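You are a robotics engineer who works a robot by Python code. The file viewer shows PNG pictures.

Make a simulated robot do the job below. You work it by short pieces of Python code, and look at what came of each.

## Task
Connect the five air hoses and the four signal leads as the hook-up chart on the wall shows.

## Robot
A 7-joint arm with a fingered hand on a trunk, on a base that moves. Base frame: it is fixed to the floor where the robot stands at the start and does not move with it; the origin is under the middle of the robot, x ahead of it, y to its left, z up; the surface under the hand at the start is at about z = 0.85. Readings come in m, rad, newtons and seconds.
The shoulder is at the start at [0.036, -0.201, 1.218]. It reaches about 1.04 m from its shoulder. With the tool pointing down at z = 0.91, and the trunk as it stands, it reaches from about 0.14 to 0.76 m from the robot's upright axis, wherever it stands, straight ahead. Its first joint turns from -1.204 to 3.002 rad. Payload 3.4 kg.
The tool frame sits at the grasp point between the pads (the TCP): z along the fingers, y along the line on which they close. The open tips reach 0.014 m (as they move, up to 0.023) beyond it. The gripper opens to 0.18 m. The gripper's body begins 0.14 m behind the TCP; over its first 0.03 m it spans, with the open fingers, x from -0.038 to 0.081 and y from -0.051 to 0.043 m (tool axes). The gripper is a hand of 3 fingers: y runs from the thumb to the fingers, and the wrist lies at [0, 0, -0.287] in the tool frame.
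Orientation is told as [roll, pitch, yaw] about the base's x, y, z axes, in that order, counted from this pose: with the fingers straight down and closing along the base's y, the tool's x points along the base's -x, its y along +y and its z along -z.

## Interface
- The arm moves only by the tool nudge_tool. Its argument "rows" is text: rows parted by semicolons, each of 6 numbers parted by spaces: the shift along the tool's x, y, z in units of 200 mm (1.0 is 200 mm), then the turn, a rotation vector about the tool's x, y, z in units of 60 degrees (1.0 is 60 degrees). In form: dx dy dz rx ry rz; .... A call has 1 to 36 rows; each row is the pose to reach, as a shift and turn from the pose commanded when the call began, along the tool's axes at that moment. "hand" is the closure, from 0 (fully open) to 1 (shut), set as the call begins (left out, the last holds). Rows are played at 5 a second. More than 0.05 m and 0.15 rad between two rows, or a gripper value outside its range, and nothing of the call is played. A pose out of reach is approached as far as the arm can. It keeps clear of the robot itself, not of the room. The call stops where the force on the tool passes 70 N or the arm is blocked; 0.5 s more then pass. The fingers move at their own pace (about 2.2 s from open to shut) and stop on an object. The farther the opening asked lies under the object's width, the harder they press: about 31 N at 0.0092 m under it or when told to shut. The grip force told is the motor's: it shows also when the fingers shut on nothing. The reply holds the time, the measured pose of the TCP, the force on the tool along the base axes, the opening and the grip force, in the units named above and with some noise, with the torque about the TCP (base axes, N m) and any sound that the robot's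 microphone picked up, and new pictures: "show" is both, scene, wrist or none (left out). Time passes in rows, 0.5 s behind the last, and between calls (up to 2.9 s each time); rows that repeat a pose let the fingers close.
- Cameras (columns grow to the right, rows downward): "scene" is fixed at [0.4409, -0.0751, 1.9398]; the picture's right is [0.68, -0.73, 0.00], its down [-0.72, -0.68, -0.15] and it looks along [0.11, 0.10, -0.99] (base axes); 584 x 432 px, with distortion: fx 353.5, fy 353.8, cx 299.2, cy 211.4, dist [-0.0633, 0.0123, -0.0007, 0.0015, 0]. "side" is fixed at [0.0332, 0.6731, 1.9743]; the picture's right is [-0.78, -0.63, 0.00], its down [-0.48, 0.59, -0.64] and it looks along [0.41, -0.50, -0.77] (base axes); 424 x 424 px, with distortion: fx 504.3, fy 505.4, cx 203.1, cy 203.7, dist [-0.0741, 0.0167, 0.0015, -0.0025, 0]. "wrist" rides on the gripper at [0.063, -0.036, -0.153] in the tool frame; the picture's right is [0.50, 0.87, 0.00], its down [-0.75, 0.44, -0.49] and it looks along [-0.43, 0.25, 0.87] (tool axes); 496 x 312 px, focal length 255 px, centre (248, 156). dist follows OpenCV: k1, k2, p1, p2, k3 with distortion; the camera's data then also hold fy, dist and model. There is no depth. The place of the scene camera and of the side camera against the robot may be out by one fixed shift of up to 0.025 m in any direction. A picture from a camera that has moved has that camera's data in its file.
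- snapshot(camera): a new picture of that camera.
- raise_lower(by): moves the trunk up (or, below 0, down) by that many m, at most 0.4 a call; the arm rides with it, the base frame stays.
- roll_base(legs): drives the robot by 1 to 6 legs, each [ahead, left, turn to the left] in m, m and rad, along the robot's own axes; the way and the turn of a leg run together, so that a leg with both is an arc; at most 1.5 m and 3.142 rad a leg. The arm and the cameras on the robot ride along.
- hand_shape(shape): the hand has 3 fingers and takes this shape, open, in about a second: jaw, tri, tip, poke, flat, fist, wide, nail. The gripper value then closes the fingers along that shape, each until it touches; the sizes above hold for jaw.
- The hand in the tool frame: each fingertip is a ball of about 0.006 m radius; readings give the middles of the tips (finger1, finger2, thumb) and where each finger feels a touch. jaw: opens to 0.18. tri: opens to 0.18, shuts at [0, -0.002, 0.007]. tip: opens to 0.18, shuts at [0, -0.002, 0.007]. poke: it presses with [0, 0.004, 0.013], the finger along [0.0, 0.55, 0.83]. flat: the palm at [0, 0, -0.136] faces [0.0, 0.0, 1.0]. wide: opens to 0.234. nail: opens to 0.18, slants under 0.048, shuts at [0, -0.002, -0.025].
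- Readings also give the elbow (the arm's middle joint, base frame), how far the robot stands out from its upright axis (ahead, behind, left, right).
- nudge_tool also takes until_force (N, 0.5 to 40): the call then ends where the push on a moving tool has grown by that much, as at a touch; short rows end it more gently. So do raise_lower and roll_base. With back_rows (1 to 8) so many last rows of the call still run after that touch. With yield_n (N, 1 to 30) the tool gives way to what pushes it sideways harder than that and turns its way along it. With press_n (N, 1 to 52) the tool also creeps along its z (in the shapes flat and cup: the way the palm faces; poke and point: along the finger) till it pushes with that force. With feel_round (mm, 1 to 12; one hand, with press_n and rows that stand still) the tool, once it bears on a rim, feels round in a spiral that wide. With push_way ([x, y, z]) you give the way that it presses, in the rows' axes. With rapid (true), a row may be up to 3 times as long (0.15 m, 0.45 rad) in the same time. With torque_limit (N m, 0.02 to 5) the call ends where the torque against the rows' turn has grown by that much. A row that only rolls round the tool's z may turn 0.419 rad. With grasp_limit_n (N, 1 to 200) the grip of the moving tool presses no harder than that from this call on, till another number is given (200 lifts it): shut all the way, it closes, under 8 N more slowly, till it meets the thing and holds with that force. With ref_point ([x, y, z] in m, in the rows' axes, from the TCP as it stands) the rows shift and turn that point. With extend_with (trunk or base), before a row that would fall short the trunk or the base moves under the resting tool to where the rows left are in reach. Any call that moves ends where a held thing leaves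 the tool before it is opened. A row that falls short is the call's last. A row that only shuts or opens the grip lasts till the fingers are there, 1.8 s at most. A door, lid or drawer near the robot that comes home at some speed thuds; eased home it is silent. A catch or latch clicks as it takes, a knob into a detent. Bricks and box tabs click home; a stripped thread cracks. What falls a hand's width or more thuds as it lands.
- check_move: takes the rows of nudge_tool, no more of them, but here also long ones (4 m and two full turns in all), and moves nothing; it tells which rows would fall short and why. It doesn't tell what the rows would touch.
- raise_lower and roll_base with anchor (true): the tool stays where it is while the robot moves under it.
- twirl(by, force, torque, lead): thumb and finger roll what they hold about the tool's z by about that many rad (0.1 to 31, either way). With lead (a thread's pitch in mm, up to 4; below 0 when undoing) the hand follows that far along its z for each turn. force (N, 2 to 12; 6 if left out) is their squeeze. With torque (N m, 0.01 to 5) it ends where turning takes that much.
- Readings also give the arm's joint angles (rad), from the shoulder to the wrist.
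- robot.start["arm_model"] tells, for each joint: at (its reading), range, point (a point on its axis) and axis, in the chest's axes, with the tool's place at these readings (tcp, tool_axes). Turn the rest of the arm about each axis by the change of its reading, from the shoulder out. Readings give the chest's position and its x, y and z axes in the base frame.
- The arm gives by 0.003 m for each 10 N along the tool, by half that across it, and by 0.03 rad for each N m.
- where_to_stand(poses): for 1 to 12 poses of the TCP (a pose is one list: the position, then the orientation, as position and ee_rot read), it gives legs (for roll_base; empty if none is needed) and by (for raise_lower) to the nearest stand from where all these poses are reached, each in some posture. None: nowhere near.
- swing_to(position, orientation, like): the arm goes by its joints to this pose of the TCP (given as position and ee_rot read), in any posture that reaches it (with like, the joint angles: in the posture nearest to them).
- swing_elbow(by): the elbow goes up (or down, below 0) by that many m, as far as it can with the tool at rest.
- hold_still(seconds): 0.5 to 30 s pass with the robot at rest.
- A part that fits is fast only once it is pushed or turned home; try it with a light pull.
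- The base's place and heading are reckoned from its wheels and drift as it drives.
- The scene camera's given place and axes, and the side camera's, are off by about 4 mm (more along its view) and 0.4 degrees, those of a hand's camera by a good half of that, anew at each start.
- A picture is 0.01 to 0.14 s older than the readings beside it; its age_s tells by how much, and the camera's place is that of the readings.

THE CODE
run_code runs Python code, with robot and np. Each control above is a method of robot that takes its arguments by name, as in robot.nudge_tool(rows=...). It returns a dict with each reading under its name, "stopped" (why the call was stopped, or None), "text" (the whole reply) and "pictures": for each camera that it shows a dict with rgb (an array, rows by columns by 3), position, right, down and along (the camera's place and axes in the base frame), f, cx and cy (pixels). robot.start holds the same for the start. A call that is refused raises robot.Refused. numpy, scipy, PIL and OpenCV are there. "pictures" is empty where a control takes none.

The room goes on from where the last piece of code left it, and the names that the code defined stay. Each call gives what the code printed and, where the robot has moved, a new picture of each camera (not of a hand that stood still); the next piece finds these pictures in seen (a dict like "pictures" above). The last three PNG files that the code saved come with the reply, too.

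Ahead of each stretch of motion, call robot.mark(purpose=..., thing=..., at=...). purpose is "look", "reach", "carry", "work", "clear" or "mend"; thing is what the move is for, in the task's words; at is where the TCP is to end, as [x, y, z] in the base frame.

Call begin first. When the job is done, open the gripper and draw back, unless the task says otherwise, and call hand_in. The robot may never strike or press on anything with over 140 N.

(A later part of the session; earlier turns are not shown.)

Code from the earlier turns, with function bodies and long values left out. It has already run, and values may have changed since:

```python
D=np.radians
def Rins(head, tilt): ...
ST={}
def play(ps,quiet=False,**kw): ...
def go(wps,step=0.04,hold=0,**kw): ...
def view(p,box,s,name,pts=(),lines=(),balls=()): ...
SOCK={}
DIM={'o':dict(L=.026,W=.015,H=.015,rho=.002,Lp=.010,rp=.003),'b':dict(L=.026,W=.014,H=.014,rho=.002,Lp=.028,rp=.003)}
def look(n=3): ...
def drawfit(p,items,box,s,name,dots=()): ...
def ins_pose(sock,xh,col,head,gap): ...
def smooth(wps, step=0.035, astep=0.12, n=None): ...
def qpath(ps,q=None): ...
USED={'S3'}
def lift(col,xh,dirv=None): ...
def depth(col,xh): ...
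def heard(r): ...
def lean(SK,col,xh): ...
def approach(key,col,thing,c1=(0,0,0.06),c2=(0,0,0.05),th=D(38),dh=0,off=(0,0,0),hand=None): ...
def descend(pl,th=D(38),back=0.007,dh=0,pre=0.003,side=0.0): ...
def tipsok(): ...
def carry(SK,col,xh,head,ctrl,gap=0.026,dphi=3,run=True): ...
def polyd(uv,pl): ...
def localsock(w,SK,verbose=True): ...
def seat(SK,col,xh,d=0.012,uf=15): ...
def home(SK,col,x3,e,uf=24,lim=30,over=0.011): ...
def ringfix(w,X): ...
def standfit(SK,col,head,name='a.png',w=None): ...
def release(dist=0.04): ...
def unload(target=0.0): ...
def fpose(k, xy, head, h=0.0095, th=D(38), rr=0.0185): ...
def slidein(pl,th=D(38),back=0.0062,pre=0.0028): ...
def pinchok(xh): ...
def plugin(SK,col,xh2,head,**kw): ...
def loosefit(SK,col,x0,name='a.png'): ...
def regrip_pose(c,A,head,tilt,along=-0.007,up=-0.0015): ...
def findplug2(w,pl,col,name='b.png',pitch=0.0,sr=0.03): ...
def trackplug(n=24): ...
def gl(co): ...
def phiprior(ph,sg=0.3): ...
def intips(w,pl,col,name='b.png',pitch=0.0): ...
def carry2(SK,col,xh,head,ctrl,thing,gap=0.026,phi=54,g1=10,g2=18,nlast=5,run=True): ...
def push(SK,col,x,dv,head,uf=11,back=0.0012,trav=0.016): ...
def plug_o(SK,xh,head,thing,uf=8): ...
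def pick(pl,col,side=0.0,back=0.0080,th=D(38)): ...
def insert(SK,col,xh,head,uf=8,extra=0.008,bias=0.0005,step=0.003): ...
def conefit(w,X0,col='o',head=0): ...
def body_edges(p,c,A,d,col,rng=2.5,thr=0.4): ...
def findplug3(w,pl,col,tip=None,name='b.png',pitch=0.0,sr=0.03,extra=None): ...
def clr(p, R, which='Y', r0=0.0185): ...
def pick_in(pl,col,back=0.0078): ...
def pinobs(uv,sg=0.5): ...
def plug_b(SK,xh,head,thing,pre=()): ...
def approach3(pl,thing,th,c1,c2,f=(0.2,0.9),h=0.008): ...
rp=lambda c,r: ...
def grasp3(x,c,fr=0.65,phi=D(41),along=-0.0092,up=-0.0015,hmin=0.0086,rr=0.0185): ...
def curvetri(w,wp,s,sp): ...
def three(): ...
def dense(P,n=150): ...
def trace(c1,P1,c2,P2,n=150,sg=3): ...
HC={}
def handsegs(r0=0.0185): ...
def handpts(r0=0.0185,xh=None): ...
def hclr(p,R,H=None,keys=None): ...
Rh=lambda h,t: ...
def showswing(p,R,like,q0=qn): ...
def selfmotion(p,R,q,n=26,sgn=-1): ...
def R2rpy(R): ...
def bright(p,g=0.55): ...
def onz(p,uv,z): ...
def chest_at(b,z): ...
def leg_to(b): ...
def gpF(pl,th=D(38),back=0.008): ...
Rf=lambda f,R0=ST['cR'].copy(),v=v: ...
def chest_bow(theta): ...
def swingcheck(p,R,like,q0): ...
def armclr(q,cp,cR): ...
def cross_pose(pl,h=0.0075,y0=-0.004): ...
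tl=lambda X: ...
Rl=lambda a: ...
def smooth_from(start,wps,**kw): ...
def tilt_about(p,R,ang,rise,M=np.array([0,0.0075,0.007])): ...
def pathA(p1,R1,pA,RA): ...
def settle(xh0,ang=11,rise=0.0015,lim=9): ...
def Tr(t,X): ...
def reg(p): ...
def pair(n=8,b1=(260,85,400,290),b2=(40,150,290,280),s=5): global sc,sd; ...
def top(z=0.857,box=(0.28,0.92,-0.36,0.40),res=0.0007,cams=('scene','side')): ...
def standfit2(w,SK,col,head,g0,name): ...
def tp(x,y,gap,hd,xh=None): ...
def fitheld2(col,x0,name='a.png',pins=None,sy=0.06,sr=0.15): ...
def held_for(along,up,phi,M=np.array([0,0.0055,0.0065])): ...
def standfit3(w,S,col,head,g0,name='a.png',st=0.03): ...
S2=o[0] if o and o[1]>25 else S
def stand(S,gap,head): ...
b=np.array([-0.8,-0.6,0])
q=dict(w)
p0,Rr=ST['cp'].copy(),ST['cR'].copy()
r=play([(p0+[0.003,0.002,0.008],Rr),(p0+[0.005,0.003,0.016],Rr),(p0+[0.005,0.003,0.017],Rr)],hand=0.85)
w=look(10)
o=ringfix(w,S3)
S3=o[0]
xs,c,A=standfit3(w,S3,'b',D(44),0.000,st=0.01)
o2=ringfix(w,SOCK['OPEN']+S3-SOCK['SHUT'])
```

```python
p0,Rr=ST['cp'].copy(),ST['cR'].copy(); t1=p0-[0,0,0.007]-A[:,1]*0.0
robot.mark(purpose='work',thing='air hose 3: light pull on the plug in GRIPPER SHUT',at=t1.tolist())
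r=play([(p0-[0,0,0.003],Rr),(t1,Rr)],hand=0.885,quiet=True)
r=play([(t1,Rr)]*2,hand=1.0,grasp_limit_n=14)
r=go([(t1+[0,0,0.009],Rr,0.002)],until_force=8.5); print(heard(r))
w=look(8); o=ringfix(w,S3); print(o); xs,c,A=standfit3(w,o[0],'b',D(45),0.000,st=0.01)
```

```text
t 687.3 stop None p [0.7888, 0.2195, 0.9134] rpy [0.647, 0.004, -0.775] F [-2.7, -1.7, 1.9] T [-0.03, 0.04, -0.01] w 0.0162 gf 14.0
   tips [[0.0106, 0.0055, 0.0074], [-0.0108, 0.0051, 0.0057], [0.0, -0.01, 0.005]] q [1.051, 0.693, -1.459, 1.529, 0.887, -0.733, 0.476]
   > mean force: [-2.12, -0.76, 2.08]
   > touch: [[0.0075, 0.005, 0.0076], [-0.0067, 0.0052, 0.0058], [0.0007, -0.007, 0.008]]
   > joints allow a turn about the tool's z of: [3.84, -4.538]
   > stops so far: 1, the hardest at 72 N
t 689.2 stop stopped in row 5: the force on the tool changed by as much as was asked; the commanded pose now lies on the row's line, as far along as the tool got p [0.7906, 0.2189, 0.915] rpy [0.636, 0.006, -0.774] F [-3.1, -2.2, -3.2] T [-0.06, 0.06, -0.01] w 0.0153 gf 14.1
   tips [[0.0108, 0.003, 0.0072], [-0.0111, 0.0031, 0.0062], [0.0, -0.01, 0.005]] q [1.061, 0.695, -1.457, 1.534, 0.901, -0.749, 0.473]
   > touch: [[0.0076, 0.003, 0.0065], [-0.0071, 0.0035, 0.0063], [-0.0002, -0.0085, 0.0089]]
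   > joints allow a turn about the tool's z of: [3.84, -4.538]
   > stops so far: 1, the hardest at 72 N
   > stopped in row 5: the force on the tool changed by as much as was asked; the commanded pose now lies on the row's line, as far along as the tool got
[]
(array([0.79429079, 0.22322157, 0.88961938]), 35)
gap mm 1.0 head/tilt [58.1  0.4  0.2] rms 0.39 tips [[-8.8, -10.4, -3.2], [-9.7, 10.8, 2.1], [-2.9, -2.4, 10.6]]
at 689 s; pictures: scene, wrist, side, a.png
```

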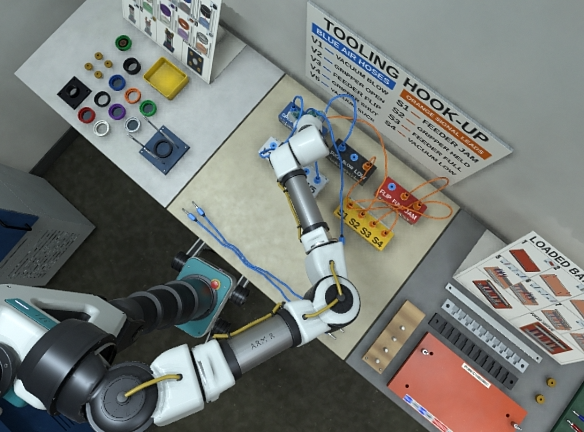

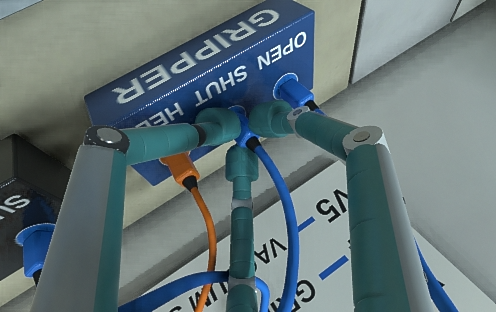

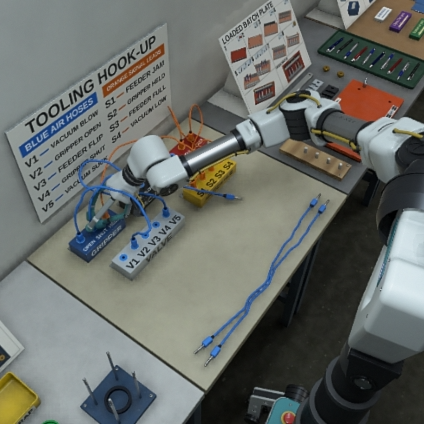

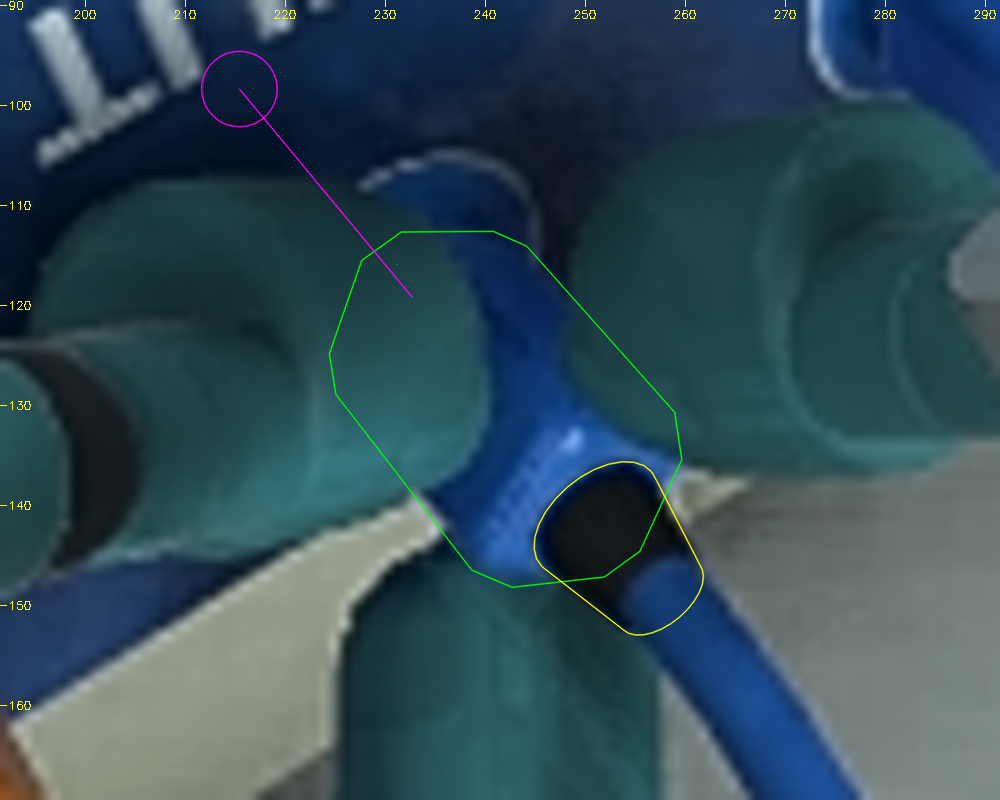

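```python
p0,Rr=ST['cp'].copy(),ST['cR'].copy(); b=np.array([-0.8,-0.6,0])
r=go([(p0+b*0.0015-[0,0,0.004],Rr,0.004),(p0+b*0.002-[0,0,0.012],Rr,0.0028)],until_force=14); print(heard(r))
w=look(8); o=ringfix(w,S3); print(o); xs,c,A=standfit3(w,o[0],'b',D(48),0.000,st=0.01); print(ST['W']['r']['text'][-200:])
```

```text
t 690.7 stop None p [0.7894, 0.2185, 0.9123] rpy [0.652, 0.005, -0.766] F [-7.0, -3.8, 10.3] T [-0.09, 0.05, 0.02] w 0.0162 gf 14.1
   tips [[0.0112, 0.0042, 0.0065], [-0.0099, 0.0051, 0.0064], [0.0005, -0.0074, 0.0041]] q [1.047, 0.693, -1.454, 1.52, 0.897, -0.723, 0.457]
   > touch: [[0.0064, 0.0047, 0.007], [-0.0067, 0.0054, 0.0053], [0.0, -0.0055, 0.008]]
   > joints allow a turn about the tool's z of: [3.84, -4.712]
   > stops so far: 1, the hardest at 72 N
[]
(array([0.79373195, 0.22331631, 0.88961938]), 25)
gap mm 1.0 head/tilt [58.8  0.   0.2] rms 0.32 tips [[-7.2, -10.8, -2.6], [-7.8, 9.9, 1.4], [-2.0, -2.7, 10.1]]
Traceback (most recent call last):
  File "code266", line 3, in <module>
    w=look(8); o=ringfix(w,S3); print(o); xs,c,A=standfit3(w,o[0],'b',D(48),0.000,st=0.01); print(ST['W']['r']['text'][-200:])
                                                                                                  ~~~~~~~^^^^^
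KeyError: 'r'
at 691 s; pictures: scene, wrist, side, a.png
```

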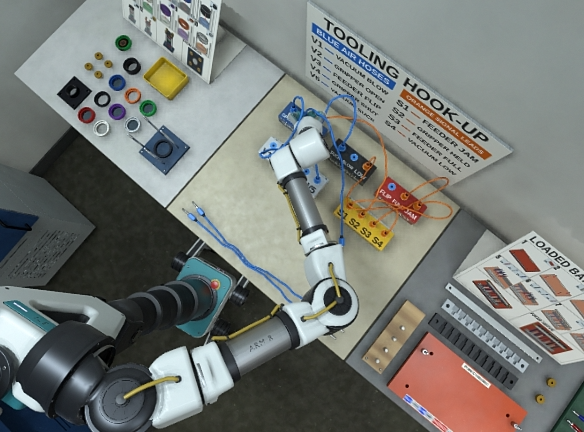

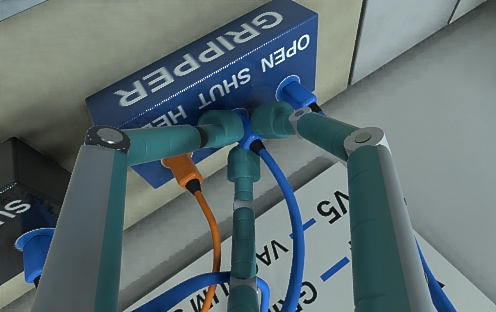

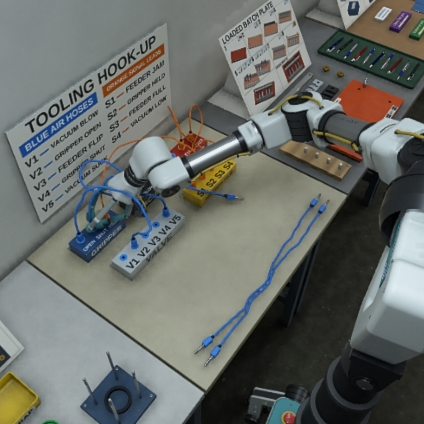

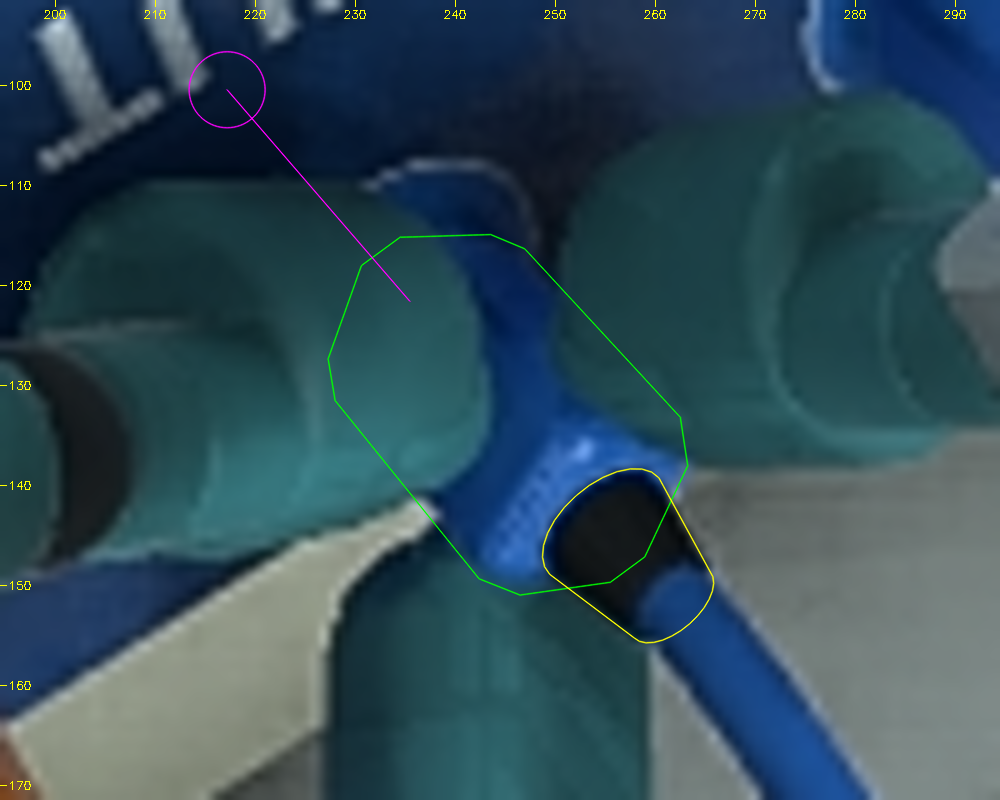

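```python
p0,Rr=ST['cp'].copy(),ST['cR'].copy(); b=np.array([-0.85,-0.52,0])
r=go([(p0+b*0.002+[0,0,0.008],Rr,0.004)],hold=1)
F=np.array(r['force']); p1=ST['cp'].copy(); e=np.clip(np.r_[F[:2],0]*0.0005,-0.003,0.003)
r=go([(p1+e+[0,0,0.003],Rr,0.003),(p1+e+[0,0,0.0075+F[2]*0.0007],Rr,0.0025)],hold=2); print(heard(r))
w=look(8); o=ringfix(w,S3); print(o); xs,c,A=standfit3(w,o[0],'b',D(48),0.001,st=0.01)
```

```text
t 692.2 stop None p [0.7892, 0.2181, 0.9134] rpy [0.648, 0.006, -0.767] F [0.1, -0.6, 2.5] T [-0.03, -0.01, 0.03] w 0.0154 gf 13.2
   tips [[0.0112, 0.0042, 0.0065], [-0.0105, 0.0045, 0.0067], [0.0005, -0.0074, 0.0041]] q [1.047, 0.7, -1.452, 1.538, 0.894, -0.735, 0.464]
   > touch: [[0.0072, 0.0047, 0.0081], [-0.0079, 0.0049, 0.0074], [-0.0004, -0.0046, 0.0071]]
   > joints allow a turn about the tool's z of: [3.84, -4.538]
   > stops so far: 1, the hardest at 72 N
t 693.8 stop None p [0.7886, 0.2173, 0.9162] rpy [0.642, 0.007, -0.767] F [-0.1, 0.8, -9.3] T [-0.04, 0.04, 0.01] w 0.0121 gf 13.5
   tips [[0.0103, 0.002, 0.0071], [-0.0106, 0.002, 0.0061], [-0.0003, -0.0076, 0.0057]] q [1.054, 0.705, -1.449, 1.548, 0.902, -0.747, 0.463]
   > mean force: [-0.66, 0.68, -8.89]
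   > touch: [[0.0073, 0.0021, 0.0073], [-0.0068, 0.0022, 0.0059], [-0.0002, -0.0059, 0.007]]
   > joints allow a turn about the tool's z of: [3.84, -4.538]
   > stops so far: 1, the hardest at 72 N
[]
(array([0.79219086, 0.22401739, 0.88961938]), 22)
gap mm 0.2 head/tilt [60.1  0.9  0.4] rms 0.4 tips [[-8.3, -9.9, -2.0], [-9.2, 10.3, 3.6], [-3.8, -1.6, 8.9]]
at 694 s; pictures: scene, wrist, side, a.png
```

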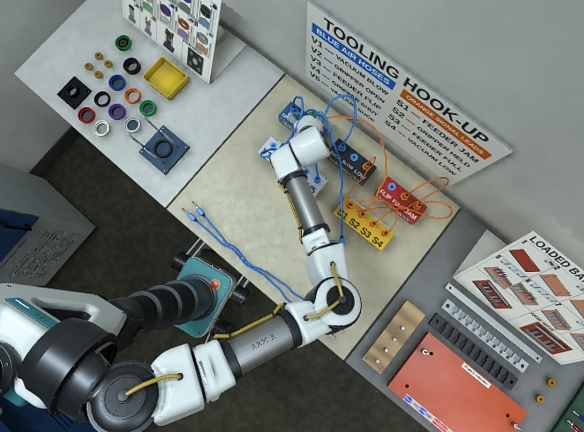

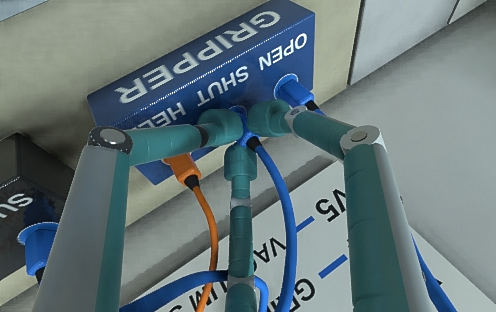

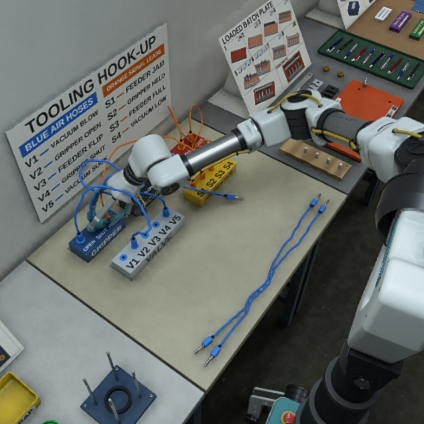

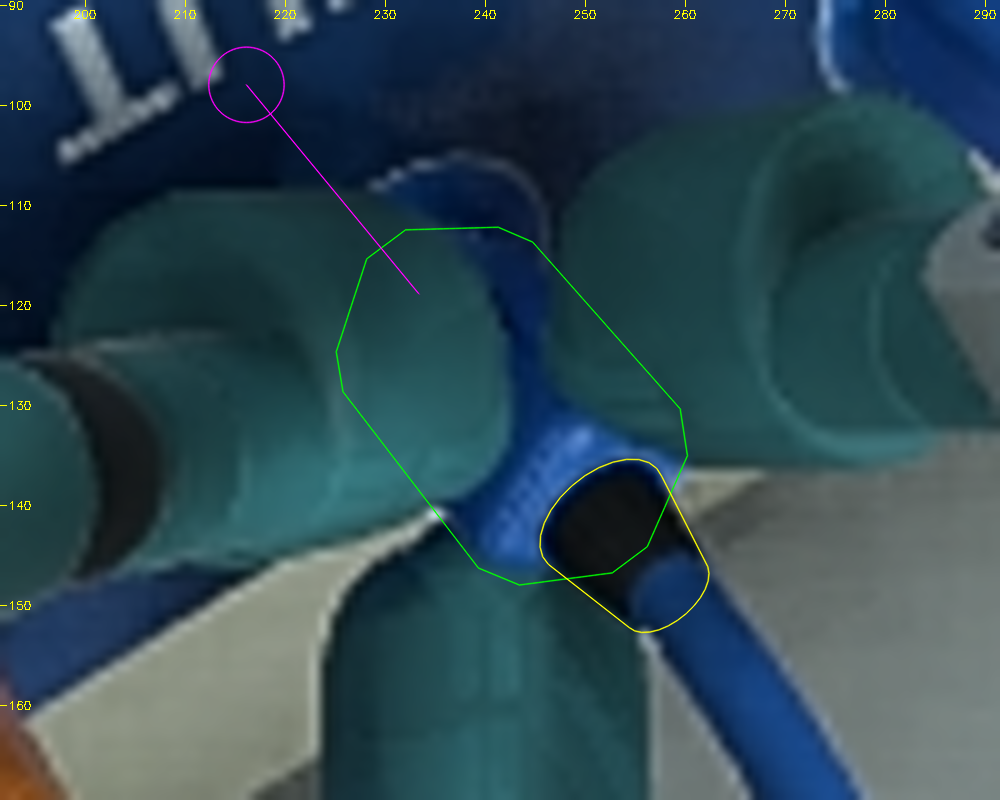

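```python
pair(b1=(250,70,390,260),b2=(50,110,250,270),s=6)
view(w,(0,0,496,312),3,'c.png')
```

```text
at 694 s; pictures: a.png, b.png, c.png
```

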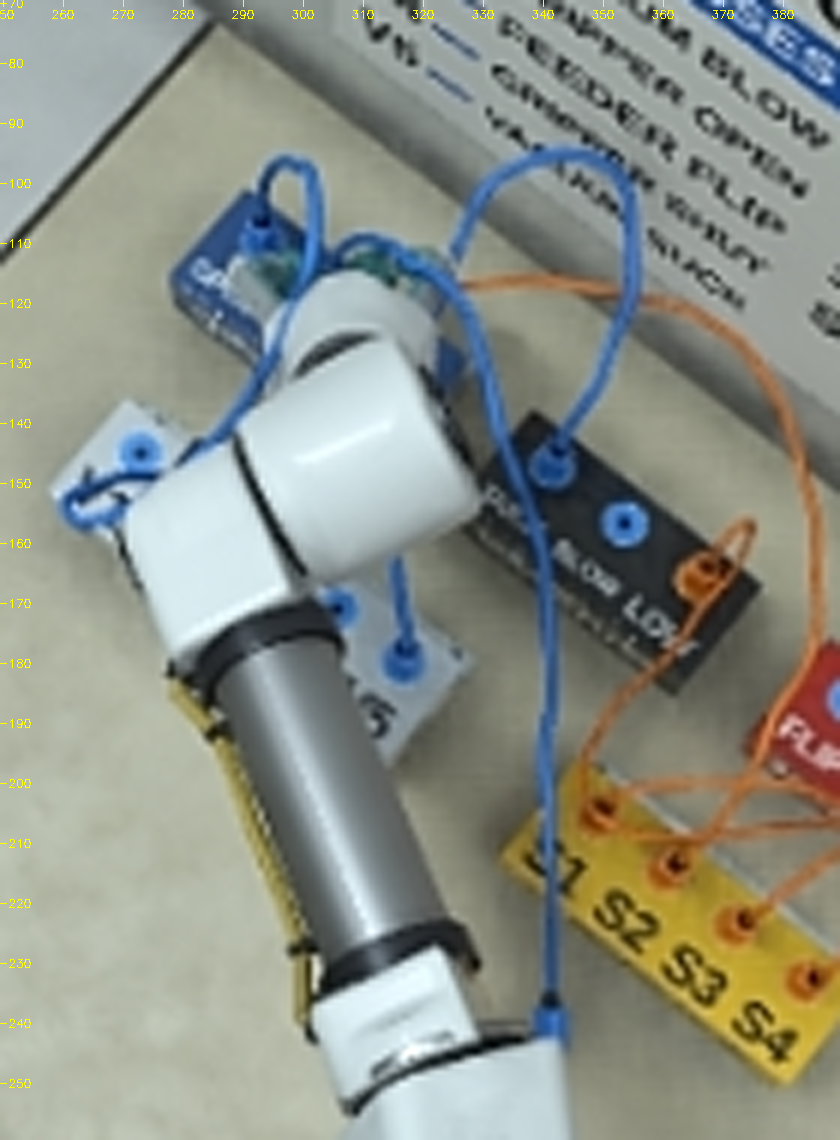

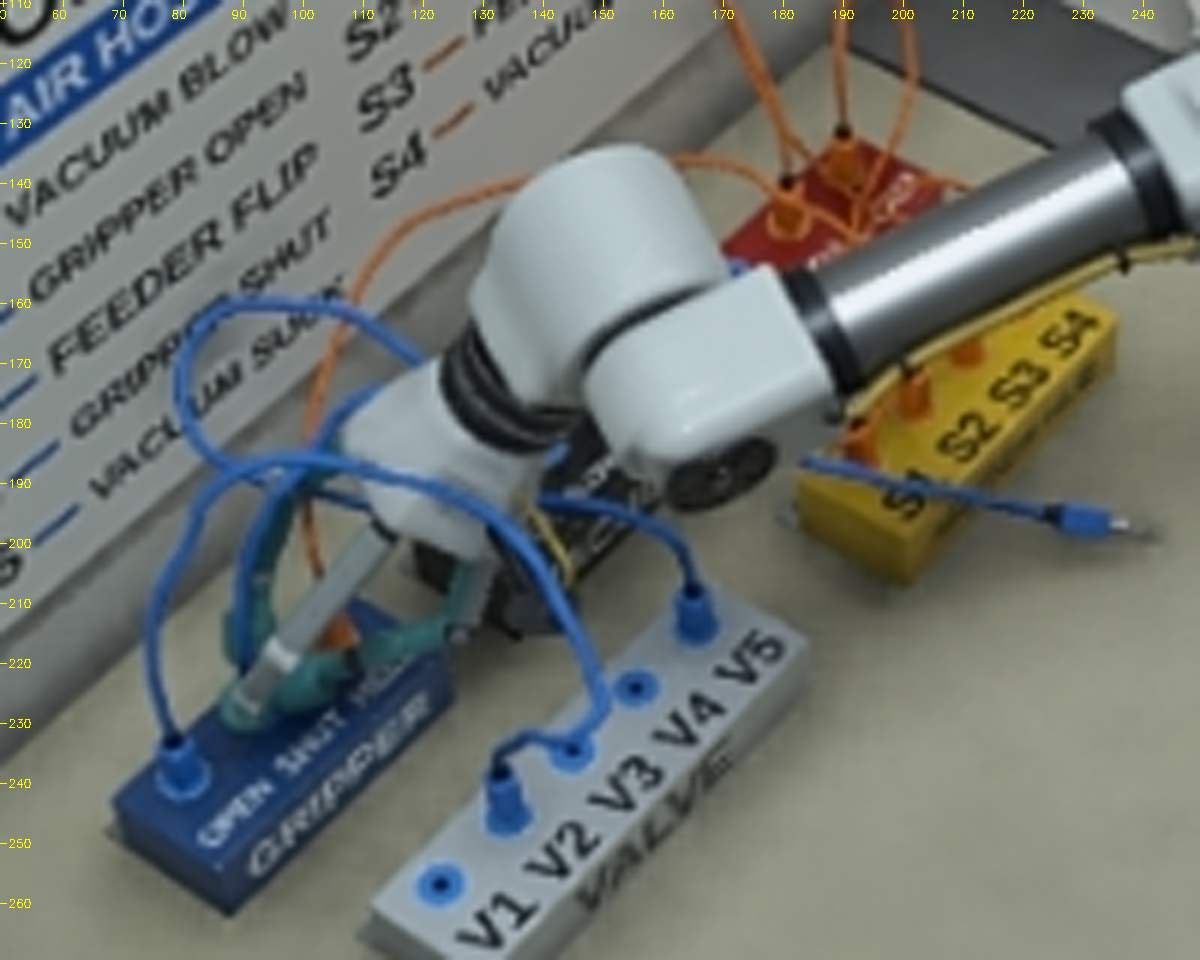

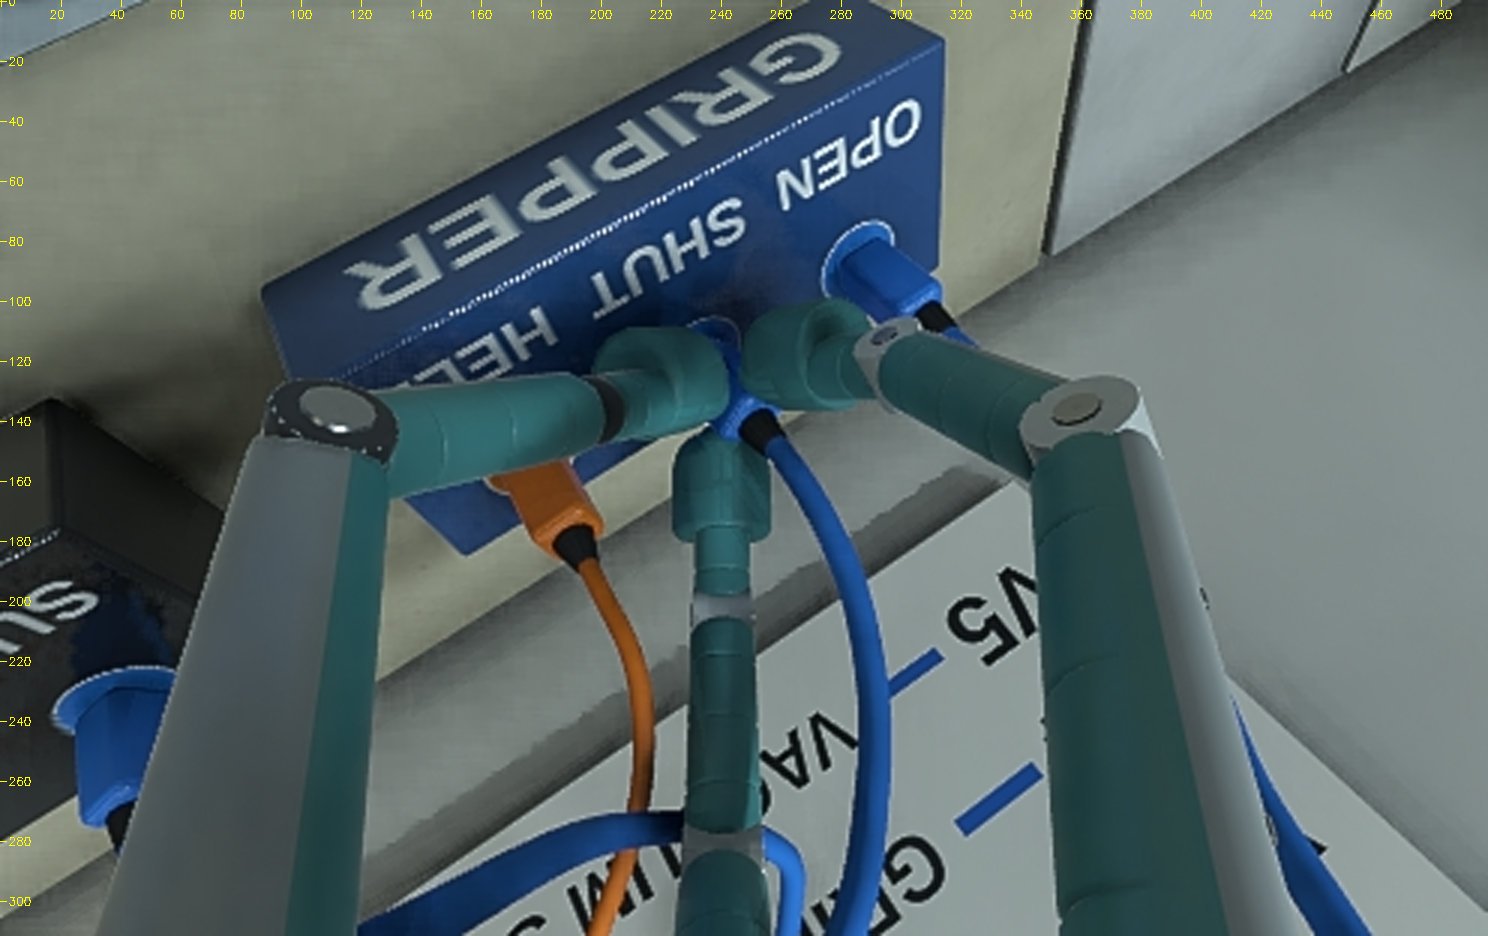

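```python
p0,Rr=ST['cp'].copy(),ST['cR'].copy(); hd=np.array([np.cos(D(46)),np.sin(D(46)),0]); USED.add('SHUT')
XT2=held_for(-0.005,0.001,53); pE,RE=tp(0.60,0.115,0.02,28,XT2)
robot.mark(purpose='clear',thing='air hose 3 in GRIPPER SHUT',at=pE.tolist())
r=play([(p0-[0,0,0.005],Rr),(p0-[0,0,0.003],Rr),(p0-hd*0.004+[0,0,0.002],Rr)],hand=0.875,grasp_limit_n=12); 
p1=ST['p'].copy(); ST['cp']=p1.copy()
ps=smooth([(p1-hd*0.04+[0,0,0.022],Rr),tp(0.725,0.135,0.008,43,XT2),tp(0.69,0.128,0.012,38,XT2)],step=0.02)
print([(p.round(3).tolist()) for p,R in ps])
r=play(ps,until_force=4); w=look(); pair(b1=(250,70,390,260),b2=(50,110,250,270),s=5)
```

```text
t 695.1 stop None p [0.7855, 0.2144, 0.9232] rpy [0.648, 0.003, -0.768] F [-0.7, -0.1, -0.9] T [0.0, -0.01, -0.01] w 0.0247 gf 0.1
   tips [[0.0165, 0.0094, 0.0066], [-0.0172, 0.011, 0.0076], [0.0005, -0.0178, 0.0071]] q [1.054, 0.721, -1.442, 1.571, 0.899, -0.754, 0.468]
   > joints allow a turn about the tool's z of: [3.84, -4.538]
   > stops so far: 1, the hardest at 72 N
[[0.78, 0.209, 0.927], [0.769, 0.196, 0.934], [0.758, 0.183, 0.938], [0.746, 0.17, 0.942], [0.734, 0.157, 0.945], [0.721, 0.144, 0.947], [0.707, 0.133, 0.949], [0.691, 0.125, 0.95], [0.683, 0.122, 0.951]]
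t 701.5 stop None p [0.6824, 0.1237, 0.9484] rpy [0.655, -0.001, -0.913] F [0.2, 0.8, -0.3] T [-0.04, 0.02, 0.0] w 0.0233 gf 0.1
   tips [[0.0165, 0.0094, 0.0066], [-0.0148, 0.0087, 0.0068], [0.0005, -0.0178, 0.0071]] q [0.878, 1.04, -1.382, 2.04, 0.581, -0.866, 0.843]
   > joints allow a turn about the tool's z of: [3.665, -4.538]
   > stops so far: 1, the hardest at 72 N
at 702 s; pictures: scene, wrist, side, a.png, b.png
```

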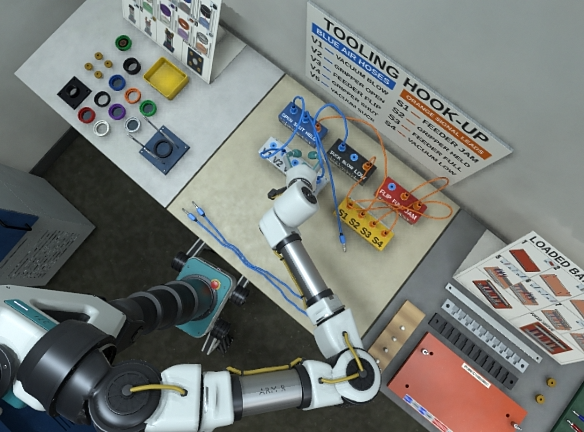

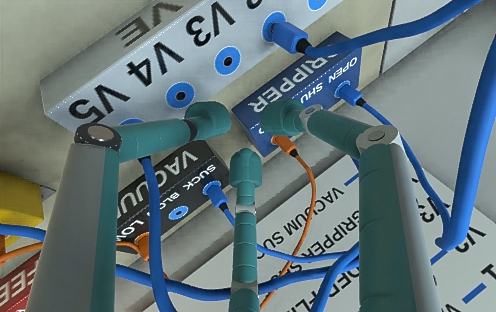

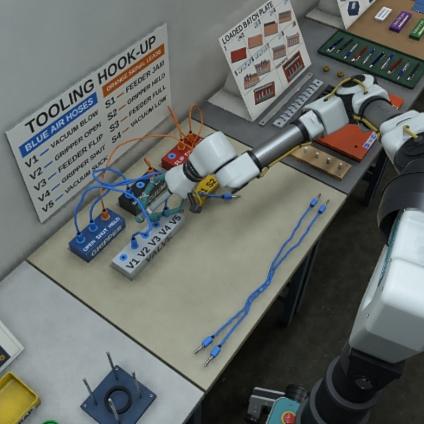

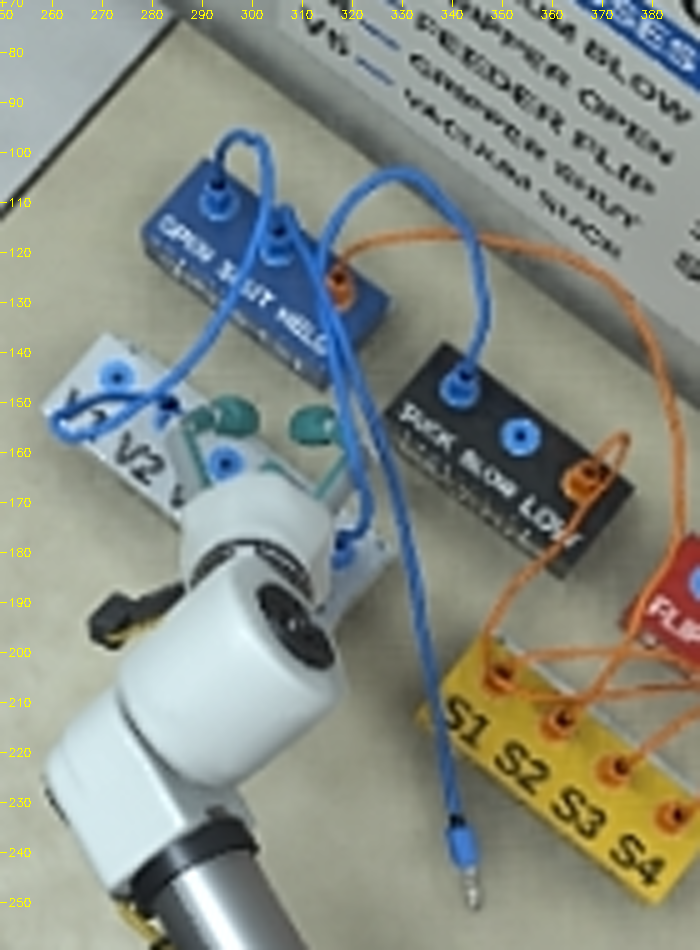

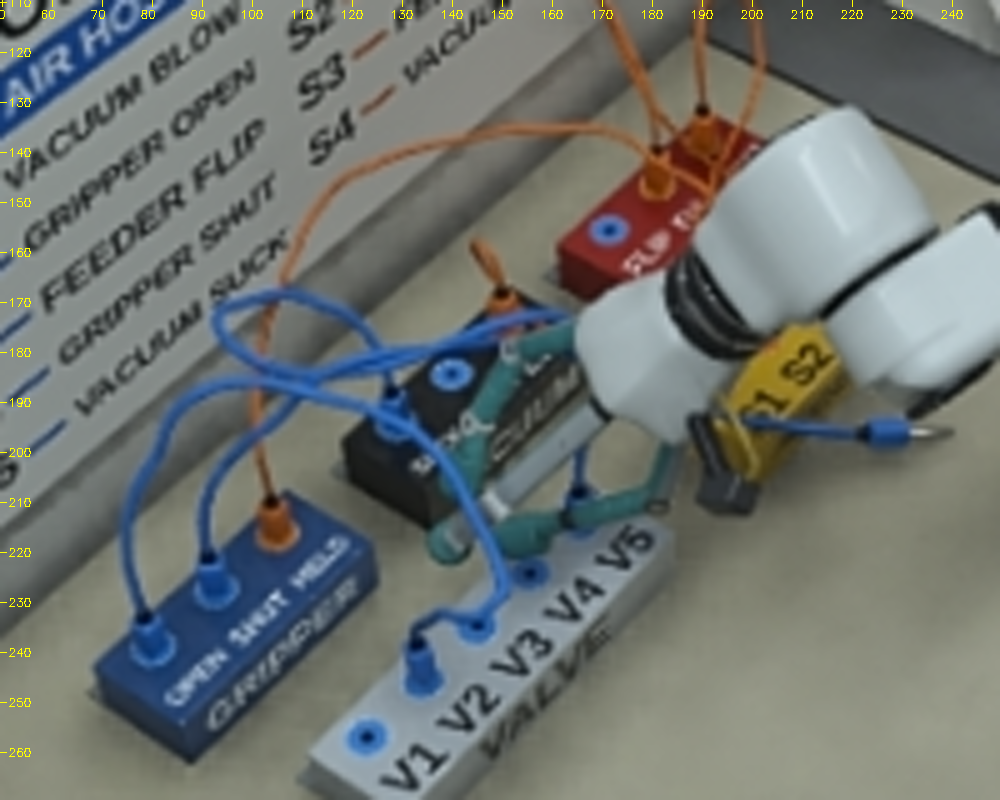

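```python
view(w,(0,0,496,312),3,'c.png',pts=HC['h1'][-40::2][np.dot(HC['h1'][-40::2]-w['position'],w['along'])>0.04])
SV=localsock(w,'V2'); o=ringfix(w,SV); print((SV-SOCK['V2'])*1e3,o and ((o[0]-SOCK['V2'])*1e3,o[1]))
xs,c,A=standfit3(w,o[0],'b',D(-8),0.006,st=0.01)
XS=held_for(-0.0235,0.002,53,M=np.array([0,0.0043,0.007])); Hs=handpts(0.009)
for hd_ in range(-90,91,15):
    p,R=ins_pose(o[0],XS,'b',D(hd_),-0.024); cl=hclr(p,R,H=Hs); print(hd_,cl['h1'],cl['h2'])
```

```text
[0. 0. 0.] (array([1.07610277, 2.02677954, 0.        ]), 31)
gap mm 5.3 head/tilt [-28.2  -1.1   1.1] rms 0.75 tips [[-42.2, 38.5, -37.0], [-41.5, 51.7, -65.4], [-24.6, 64.0, -43.1]]
-90 (-3, 'f2b') (81, 'f1p')
-75 (-9, 'f2p') (89, 'f1p')
-60 (-7, 'f2p') (95, 'f2p')
-45 (-2, 'f2p') (85, 'f2p')
-30 (-8, 'f2p') (73, 'f2p')
-15 (0, 'f2p') (61, 'f2p')
0 (7, 'f1b') (48, 'f2p')
15 (5, 'f1b') (38, 'f2p')
30 (-2, 'f1p') (27, 'f2p')
45 (-9, 'f1p') (15, 'f2p')
60 (-4, 'f1p') (1, 'f2p')
75 (-3, 'f1b') (-7, 'f2p')
90 (-3, 'f1b') (-5, 'thp')
at 702 s; pictures: c.png, a.png
```

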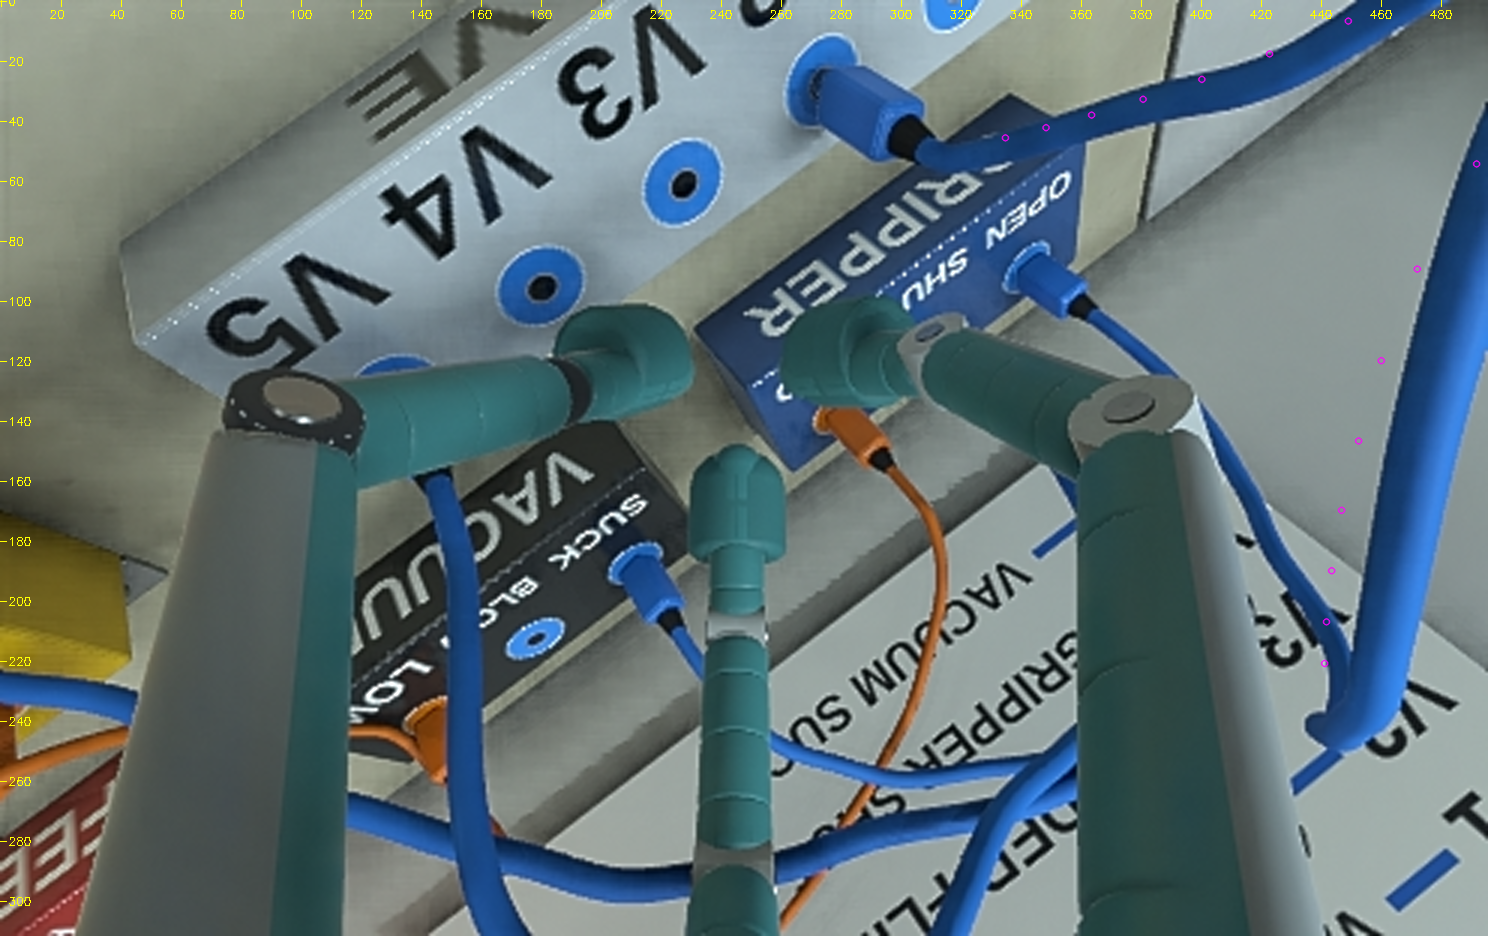

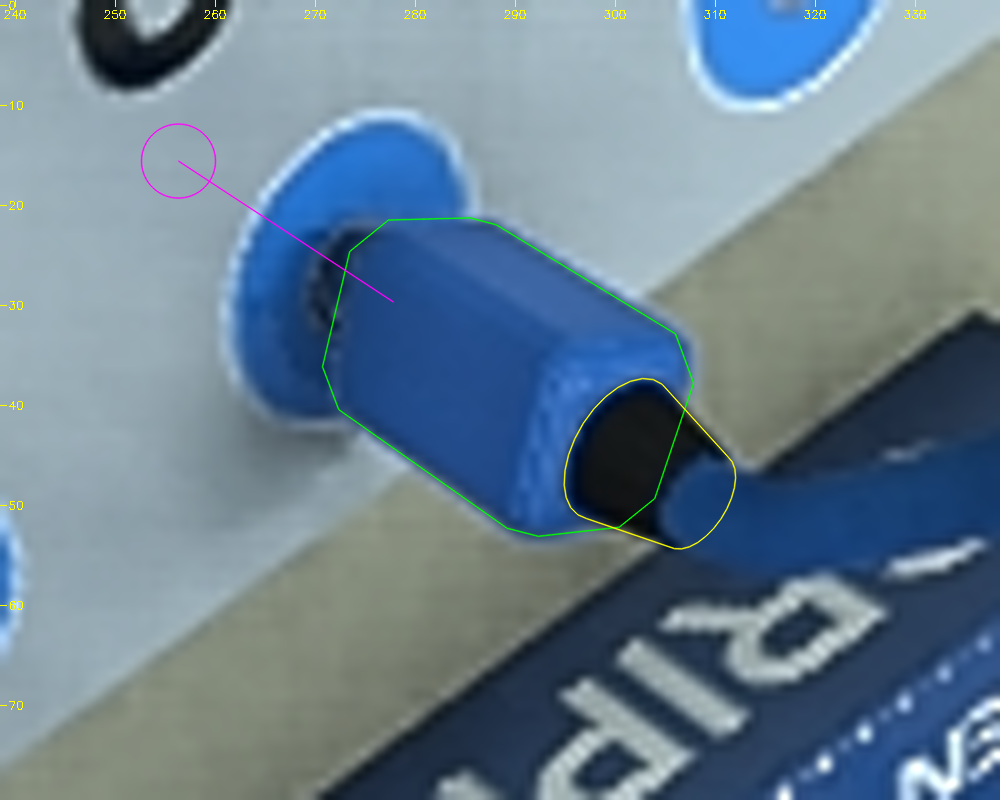

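```python
SV=o[0].copy(); HV=D(6); Ho=handpts(0.0175)
pV,RV=ins_pose(SV,XS,'b',HV,-0.0247)
way=[(np.array([0.60,0.105,0.955]),Rins(D(32),D(37))),(np.array([0.53,0.13,0.95]),Rins(D(15),D(37))),(np.array([0.535,0.215,0.94]),Rins(D(6),D(37))),(np.array([0.60,0.19,0.936]),RV),(pV,RV)]
ps=smooth(way,step=0.025)
for (p,R),(q,e,m,el) in zip(ps,qpath(ps)):
    cl=hclr(p,R,H=Ho); print(p.round(3),{k:cl[k] for k in ('h1','h2')},q.round(2),round(e,4))
```

```text
[0.671 0.122 0.951] {'h1': (11, 'f1p'), 'h2': (12, 'f2m')} [ 0.86  1.06 -1.38  2.06  0.56 -0.87  0.87] 0.0
[0.649 0.119 0.951] {'h1': (15, 'f1p'), 'h2': (-9, 'f2m')} [ 0.82  1.08 -1.37  2.13  0.48 -0.92  0.96] 0.0
[0.626 0.12  0.952] {'h1': (21, 'f1p'), 'h2': (15, 'f2m')} [ 0.78  1.08 -1.37  2.2   0.4  -0.99  1.07] 0.0
[0.604 0.124 0.951] {'h1': (28, 'f1p'), 'h2': (39, 'f2m')} [ 0.74  1.06 -1.38  2.25  0.32 -1.09  1.18] 0.0
[0.583 0.134 0.95 ] {'h1': (35, 'f1m'), 'h2': (64, 'f2m')} [ 0.71  1.01 -1.38  2.29  0.24 -1.21  1.28] 0.0
[0.567 0.149 0.948] {'h1': (42, 'f1m'), 'h2': (87, 'f2m')} [ 0.68  0.92 -1.39  2.3   0.18 -1.36  1.39] 0.0
[0.563 0.171 0.944] {'h1': (45, 'f1m'), 'h2': (101, 'f2m')} [ 0.68  0.8  -1.4   2.27  0.15 -1.5   1.47] 0.0
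[0.578 0.187 0.94 ] {'h1': (40, 'f1m'), 'h2': (98, 'f2p')} [ 0.72  0.73 -1.41  2.2   0.17 -1.55  1.53] 0.0
[0.599 0.192 0.937] {'h1': (31, 'f1b'), 'h2': (81, 'f2p')} [ 0.77  0.7  -1.43  2.13  0.21 -1.53  1.54] 0.0
[0.622 0.193 0.936] {'h1': (16, 'f2b'), 'h2': (63, 'f2p')} [ 0.81  0.7  -1.43  2.07  0.24 -1.49  1.54] 0.0
[0.645 0.193 0.934] {'h1': (10, 'f1b'), 'h2': (46, 'f2p')} [ 0.84  0.69 -1.44  2.02  0.28 -1.45  1.53] 0.0
[0.656 0.193 0.934] {'h1': (13, 'f1b'), 'h2': (39, 'f2p')} [ 0.87  0.69 -1.45  1.99  0.29 -1.43  1.52] 0.0
at 702 s; pictures: none, as the robot has not moved
```

```python
way=[(np.array([0.62,0.135,0.95]),Rins(D(32),D(37))),(np.array([0.555,0.13,0.948]),Rins(D(15),D(37))),(np.array([0.56,0.215,0.94]),Rins(D(6),D(37))),(np.array([0.61,0.191,0.937]),RV),(pV+[0,0,0.001],RV)]
ps=smooth(way,step=0.025); print([(hclr(p,R,H=Ho)['h1'][0],hclr(p,R,H=Ho)['h2'][0]) for p,R in ps])
robot.mark(purpose='mend',thing='air hose 1: press its raised plug home in V2',at=pV.tolist())
r=play(ps+[ps[-1]]); w=look(8); SV=localsock(w,'V2'); o=ringfix(w,SV); print(o and ((o[0]-SOCK['V2'])*1e3,o[1]))
xs,c,A=standfit3(w,o[0] if o and o[1]>25 else SV,'b',D(-25),0.0055,st=0.01)
```

```text
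[(8, 11), (6, -6), (8, 19), (15, 45), (25, 70), (31, 86), (30, 80), (15, 63), (9, 46), (13, 39)]
t 704.1 stop None p [0.6545, 0.1929, 0.9343] rpy [0.643, -0.002, -1.464] F [-0.5, 0.1, 0.5] T [0.02, 0.01, -0.04] w 0.0239 gf 0.0
   tips [[0.0165, 0.0094, 0.0066], [-0.0156, 0.0096, 0.0066], [0.0005, -0.0178, 0.0071]] q [0.798, 0.665, -1.367, 1.995, 0.264, -1.468, 1.468]
   > joints allow a turn about the tool's z of: [2.618, -5.236]
   > stops so far: 1, the hardest at 72 N
  ring V1 [0.6 1.9 0.1] 11.45 31
None
gap mm 5.7 head/tilt [-23.9   0.3   0.2] rms 0.69 tips [[-27.2, -14.7, 9.0], [-27.7, 13.0, -7.2], [-10.6, 10.0, 19.4]]
at 704 s; pictures: scene, wrist, side, a.png
```

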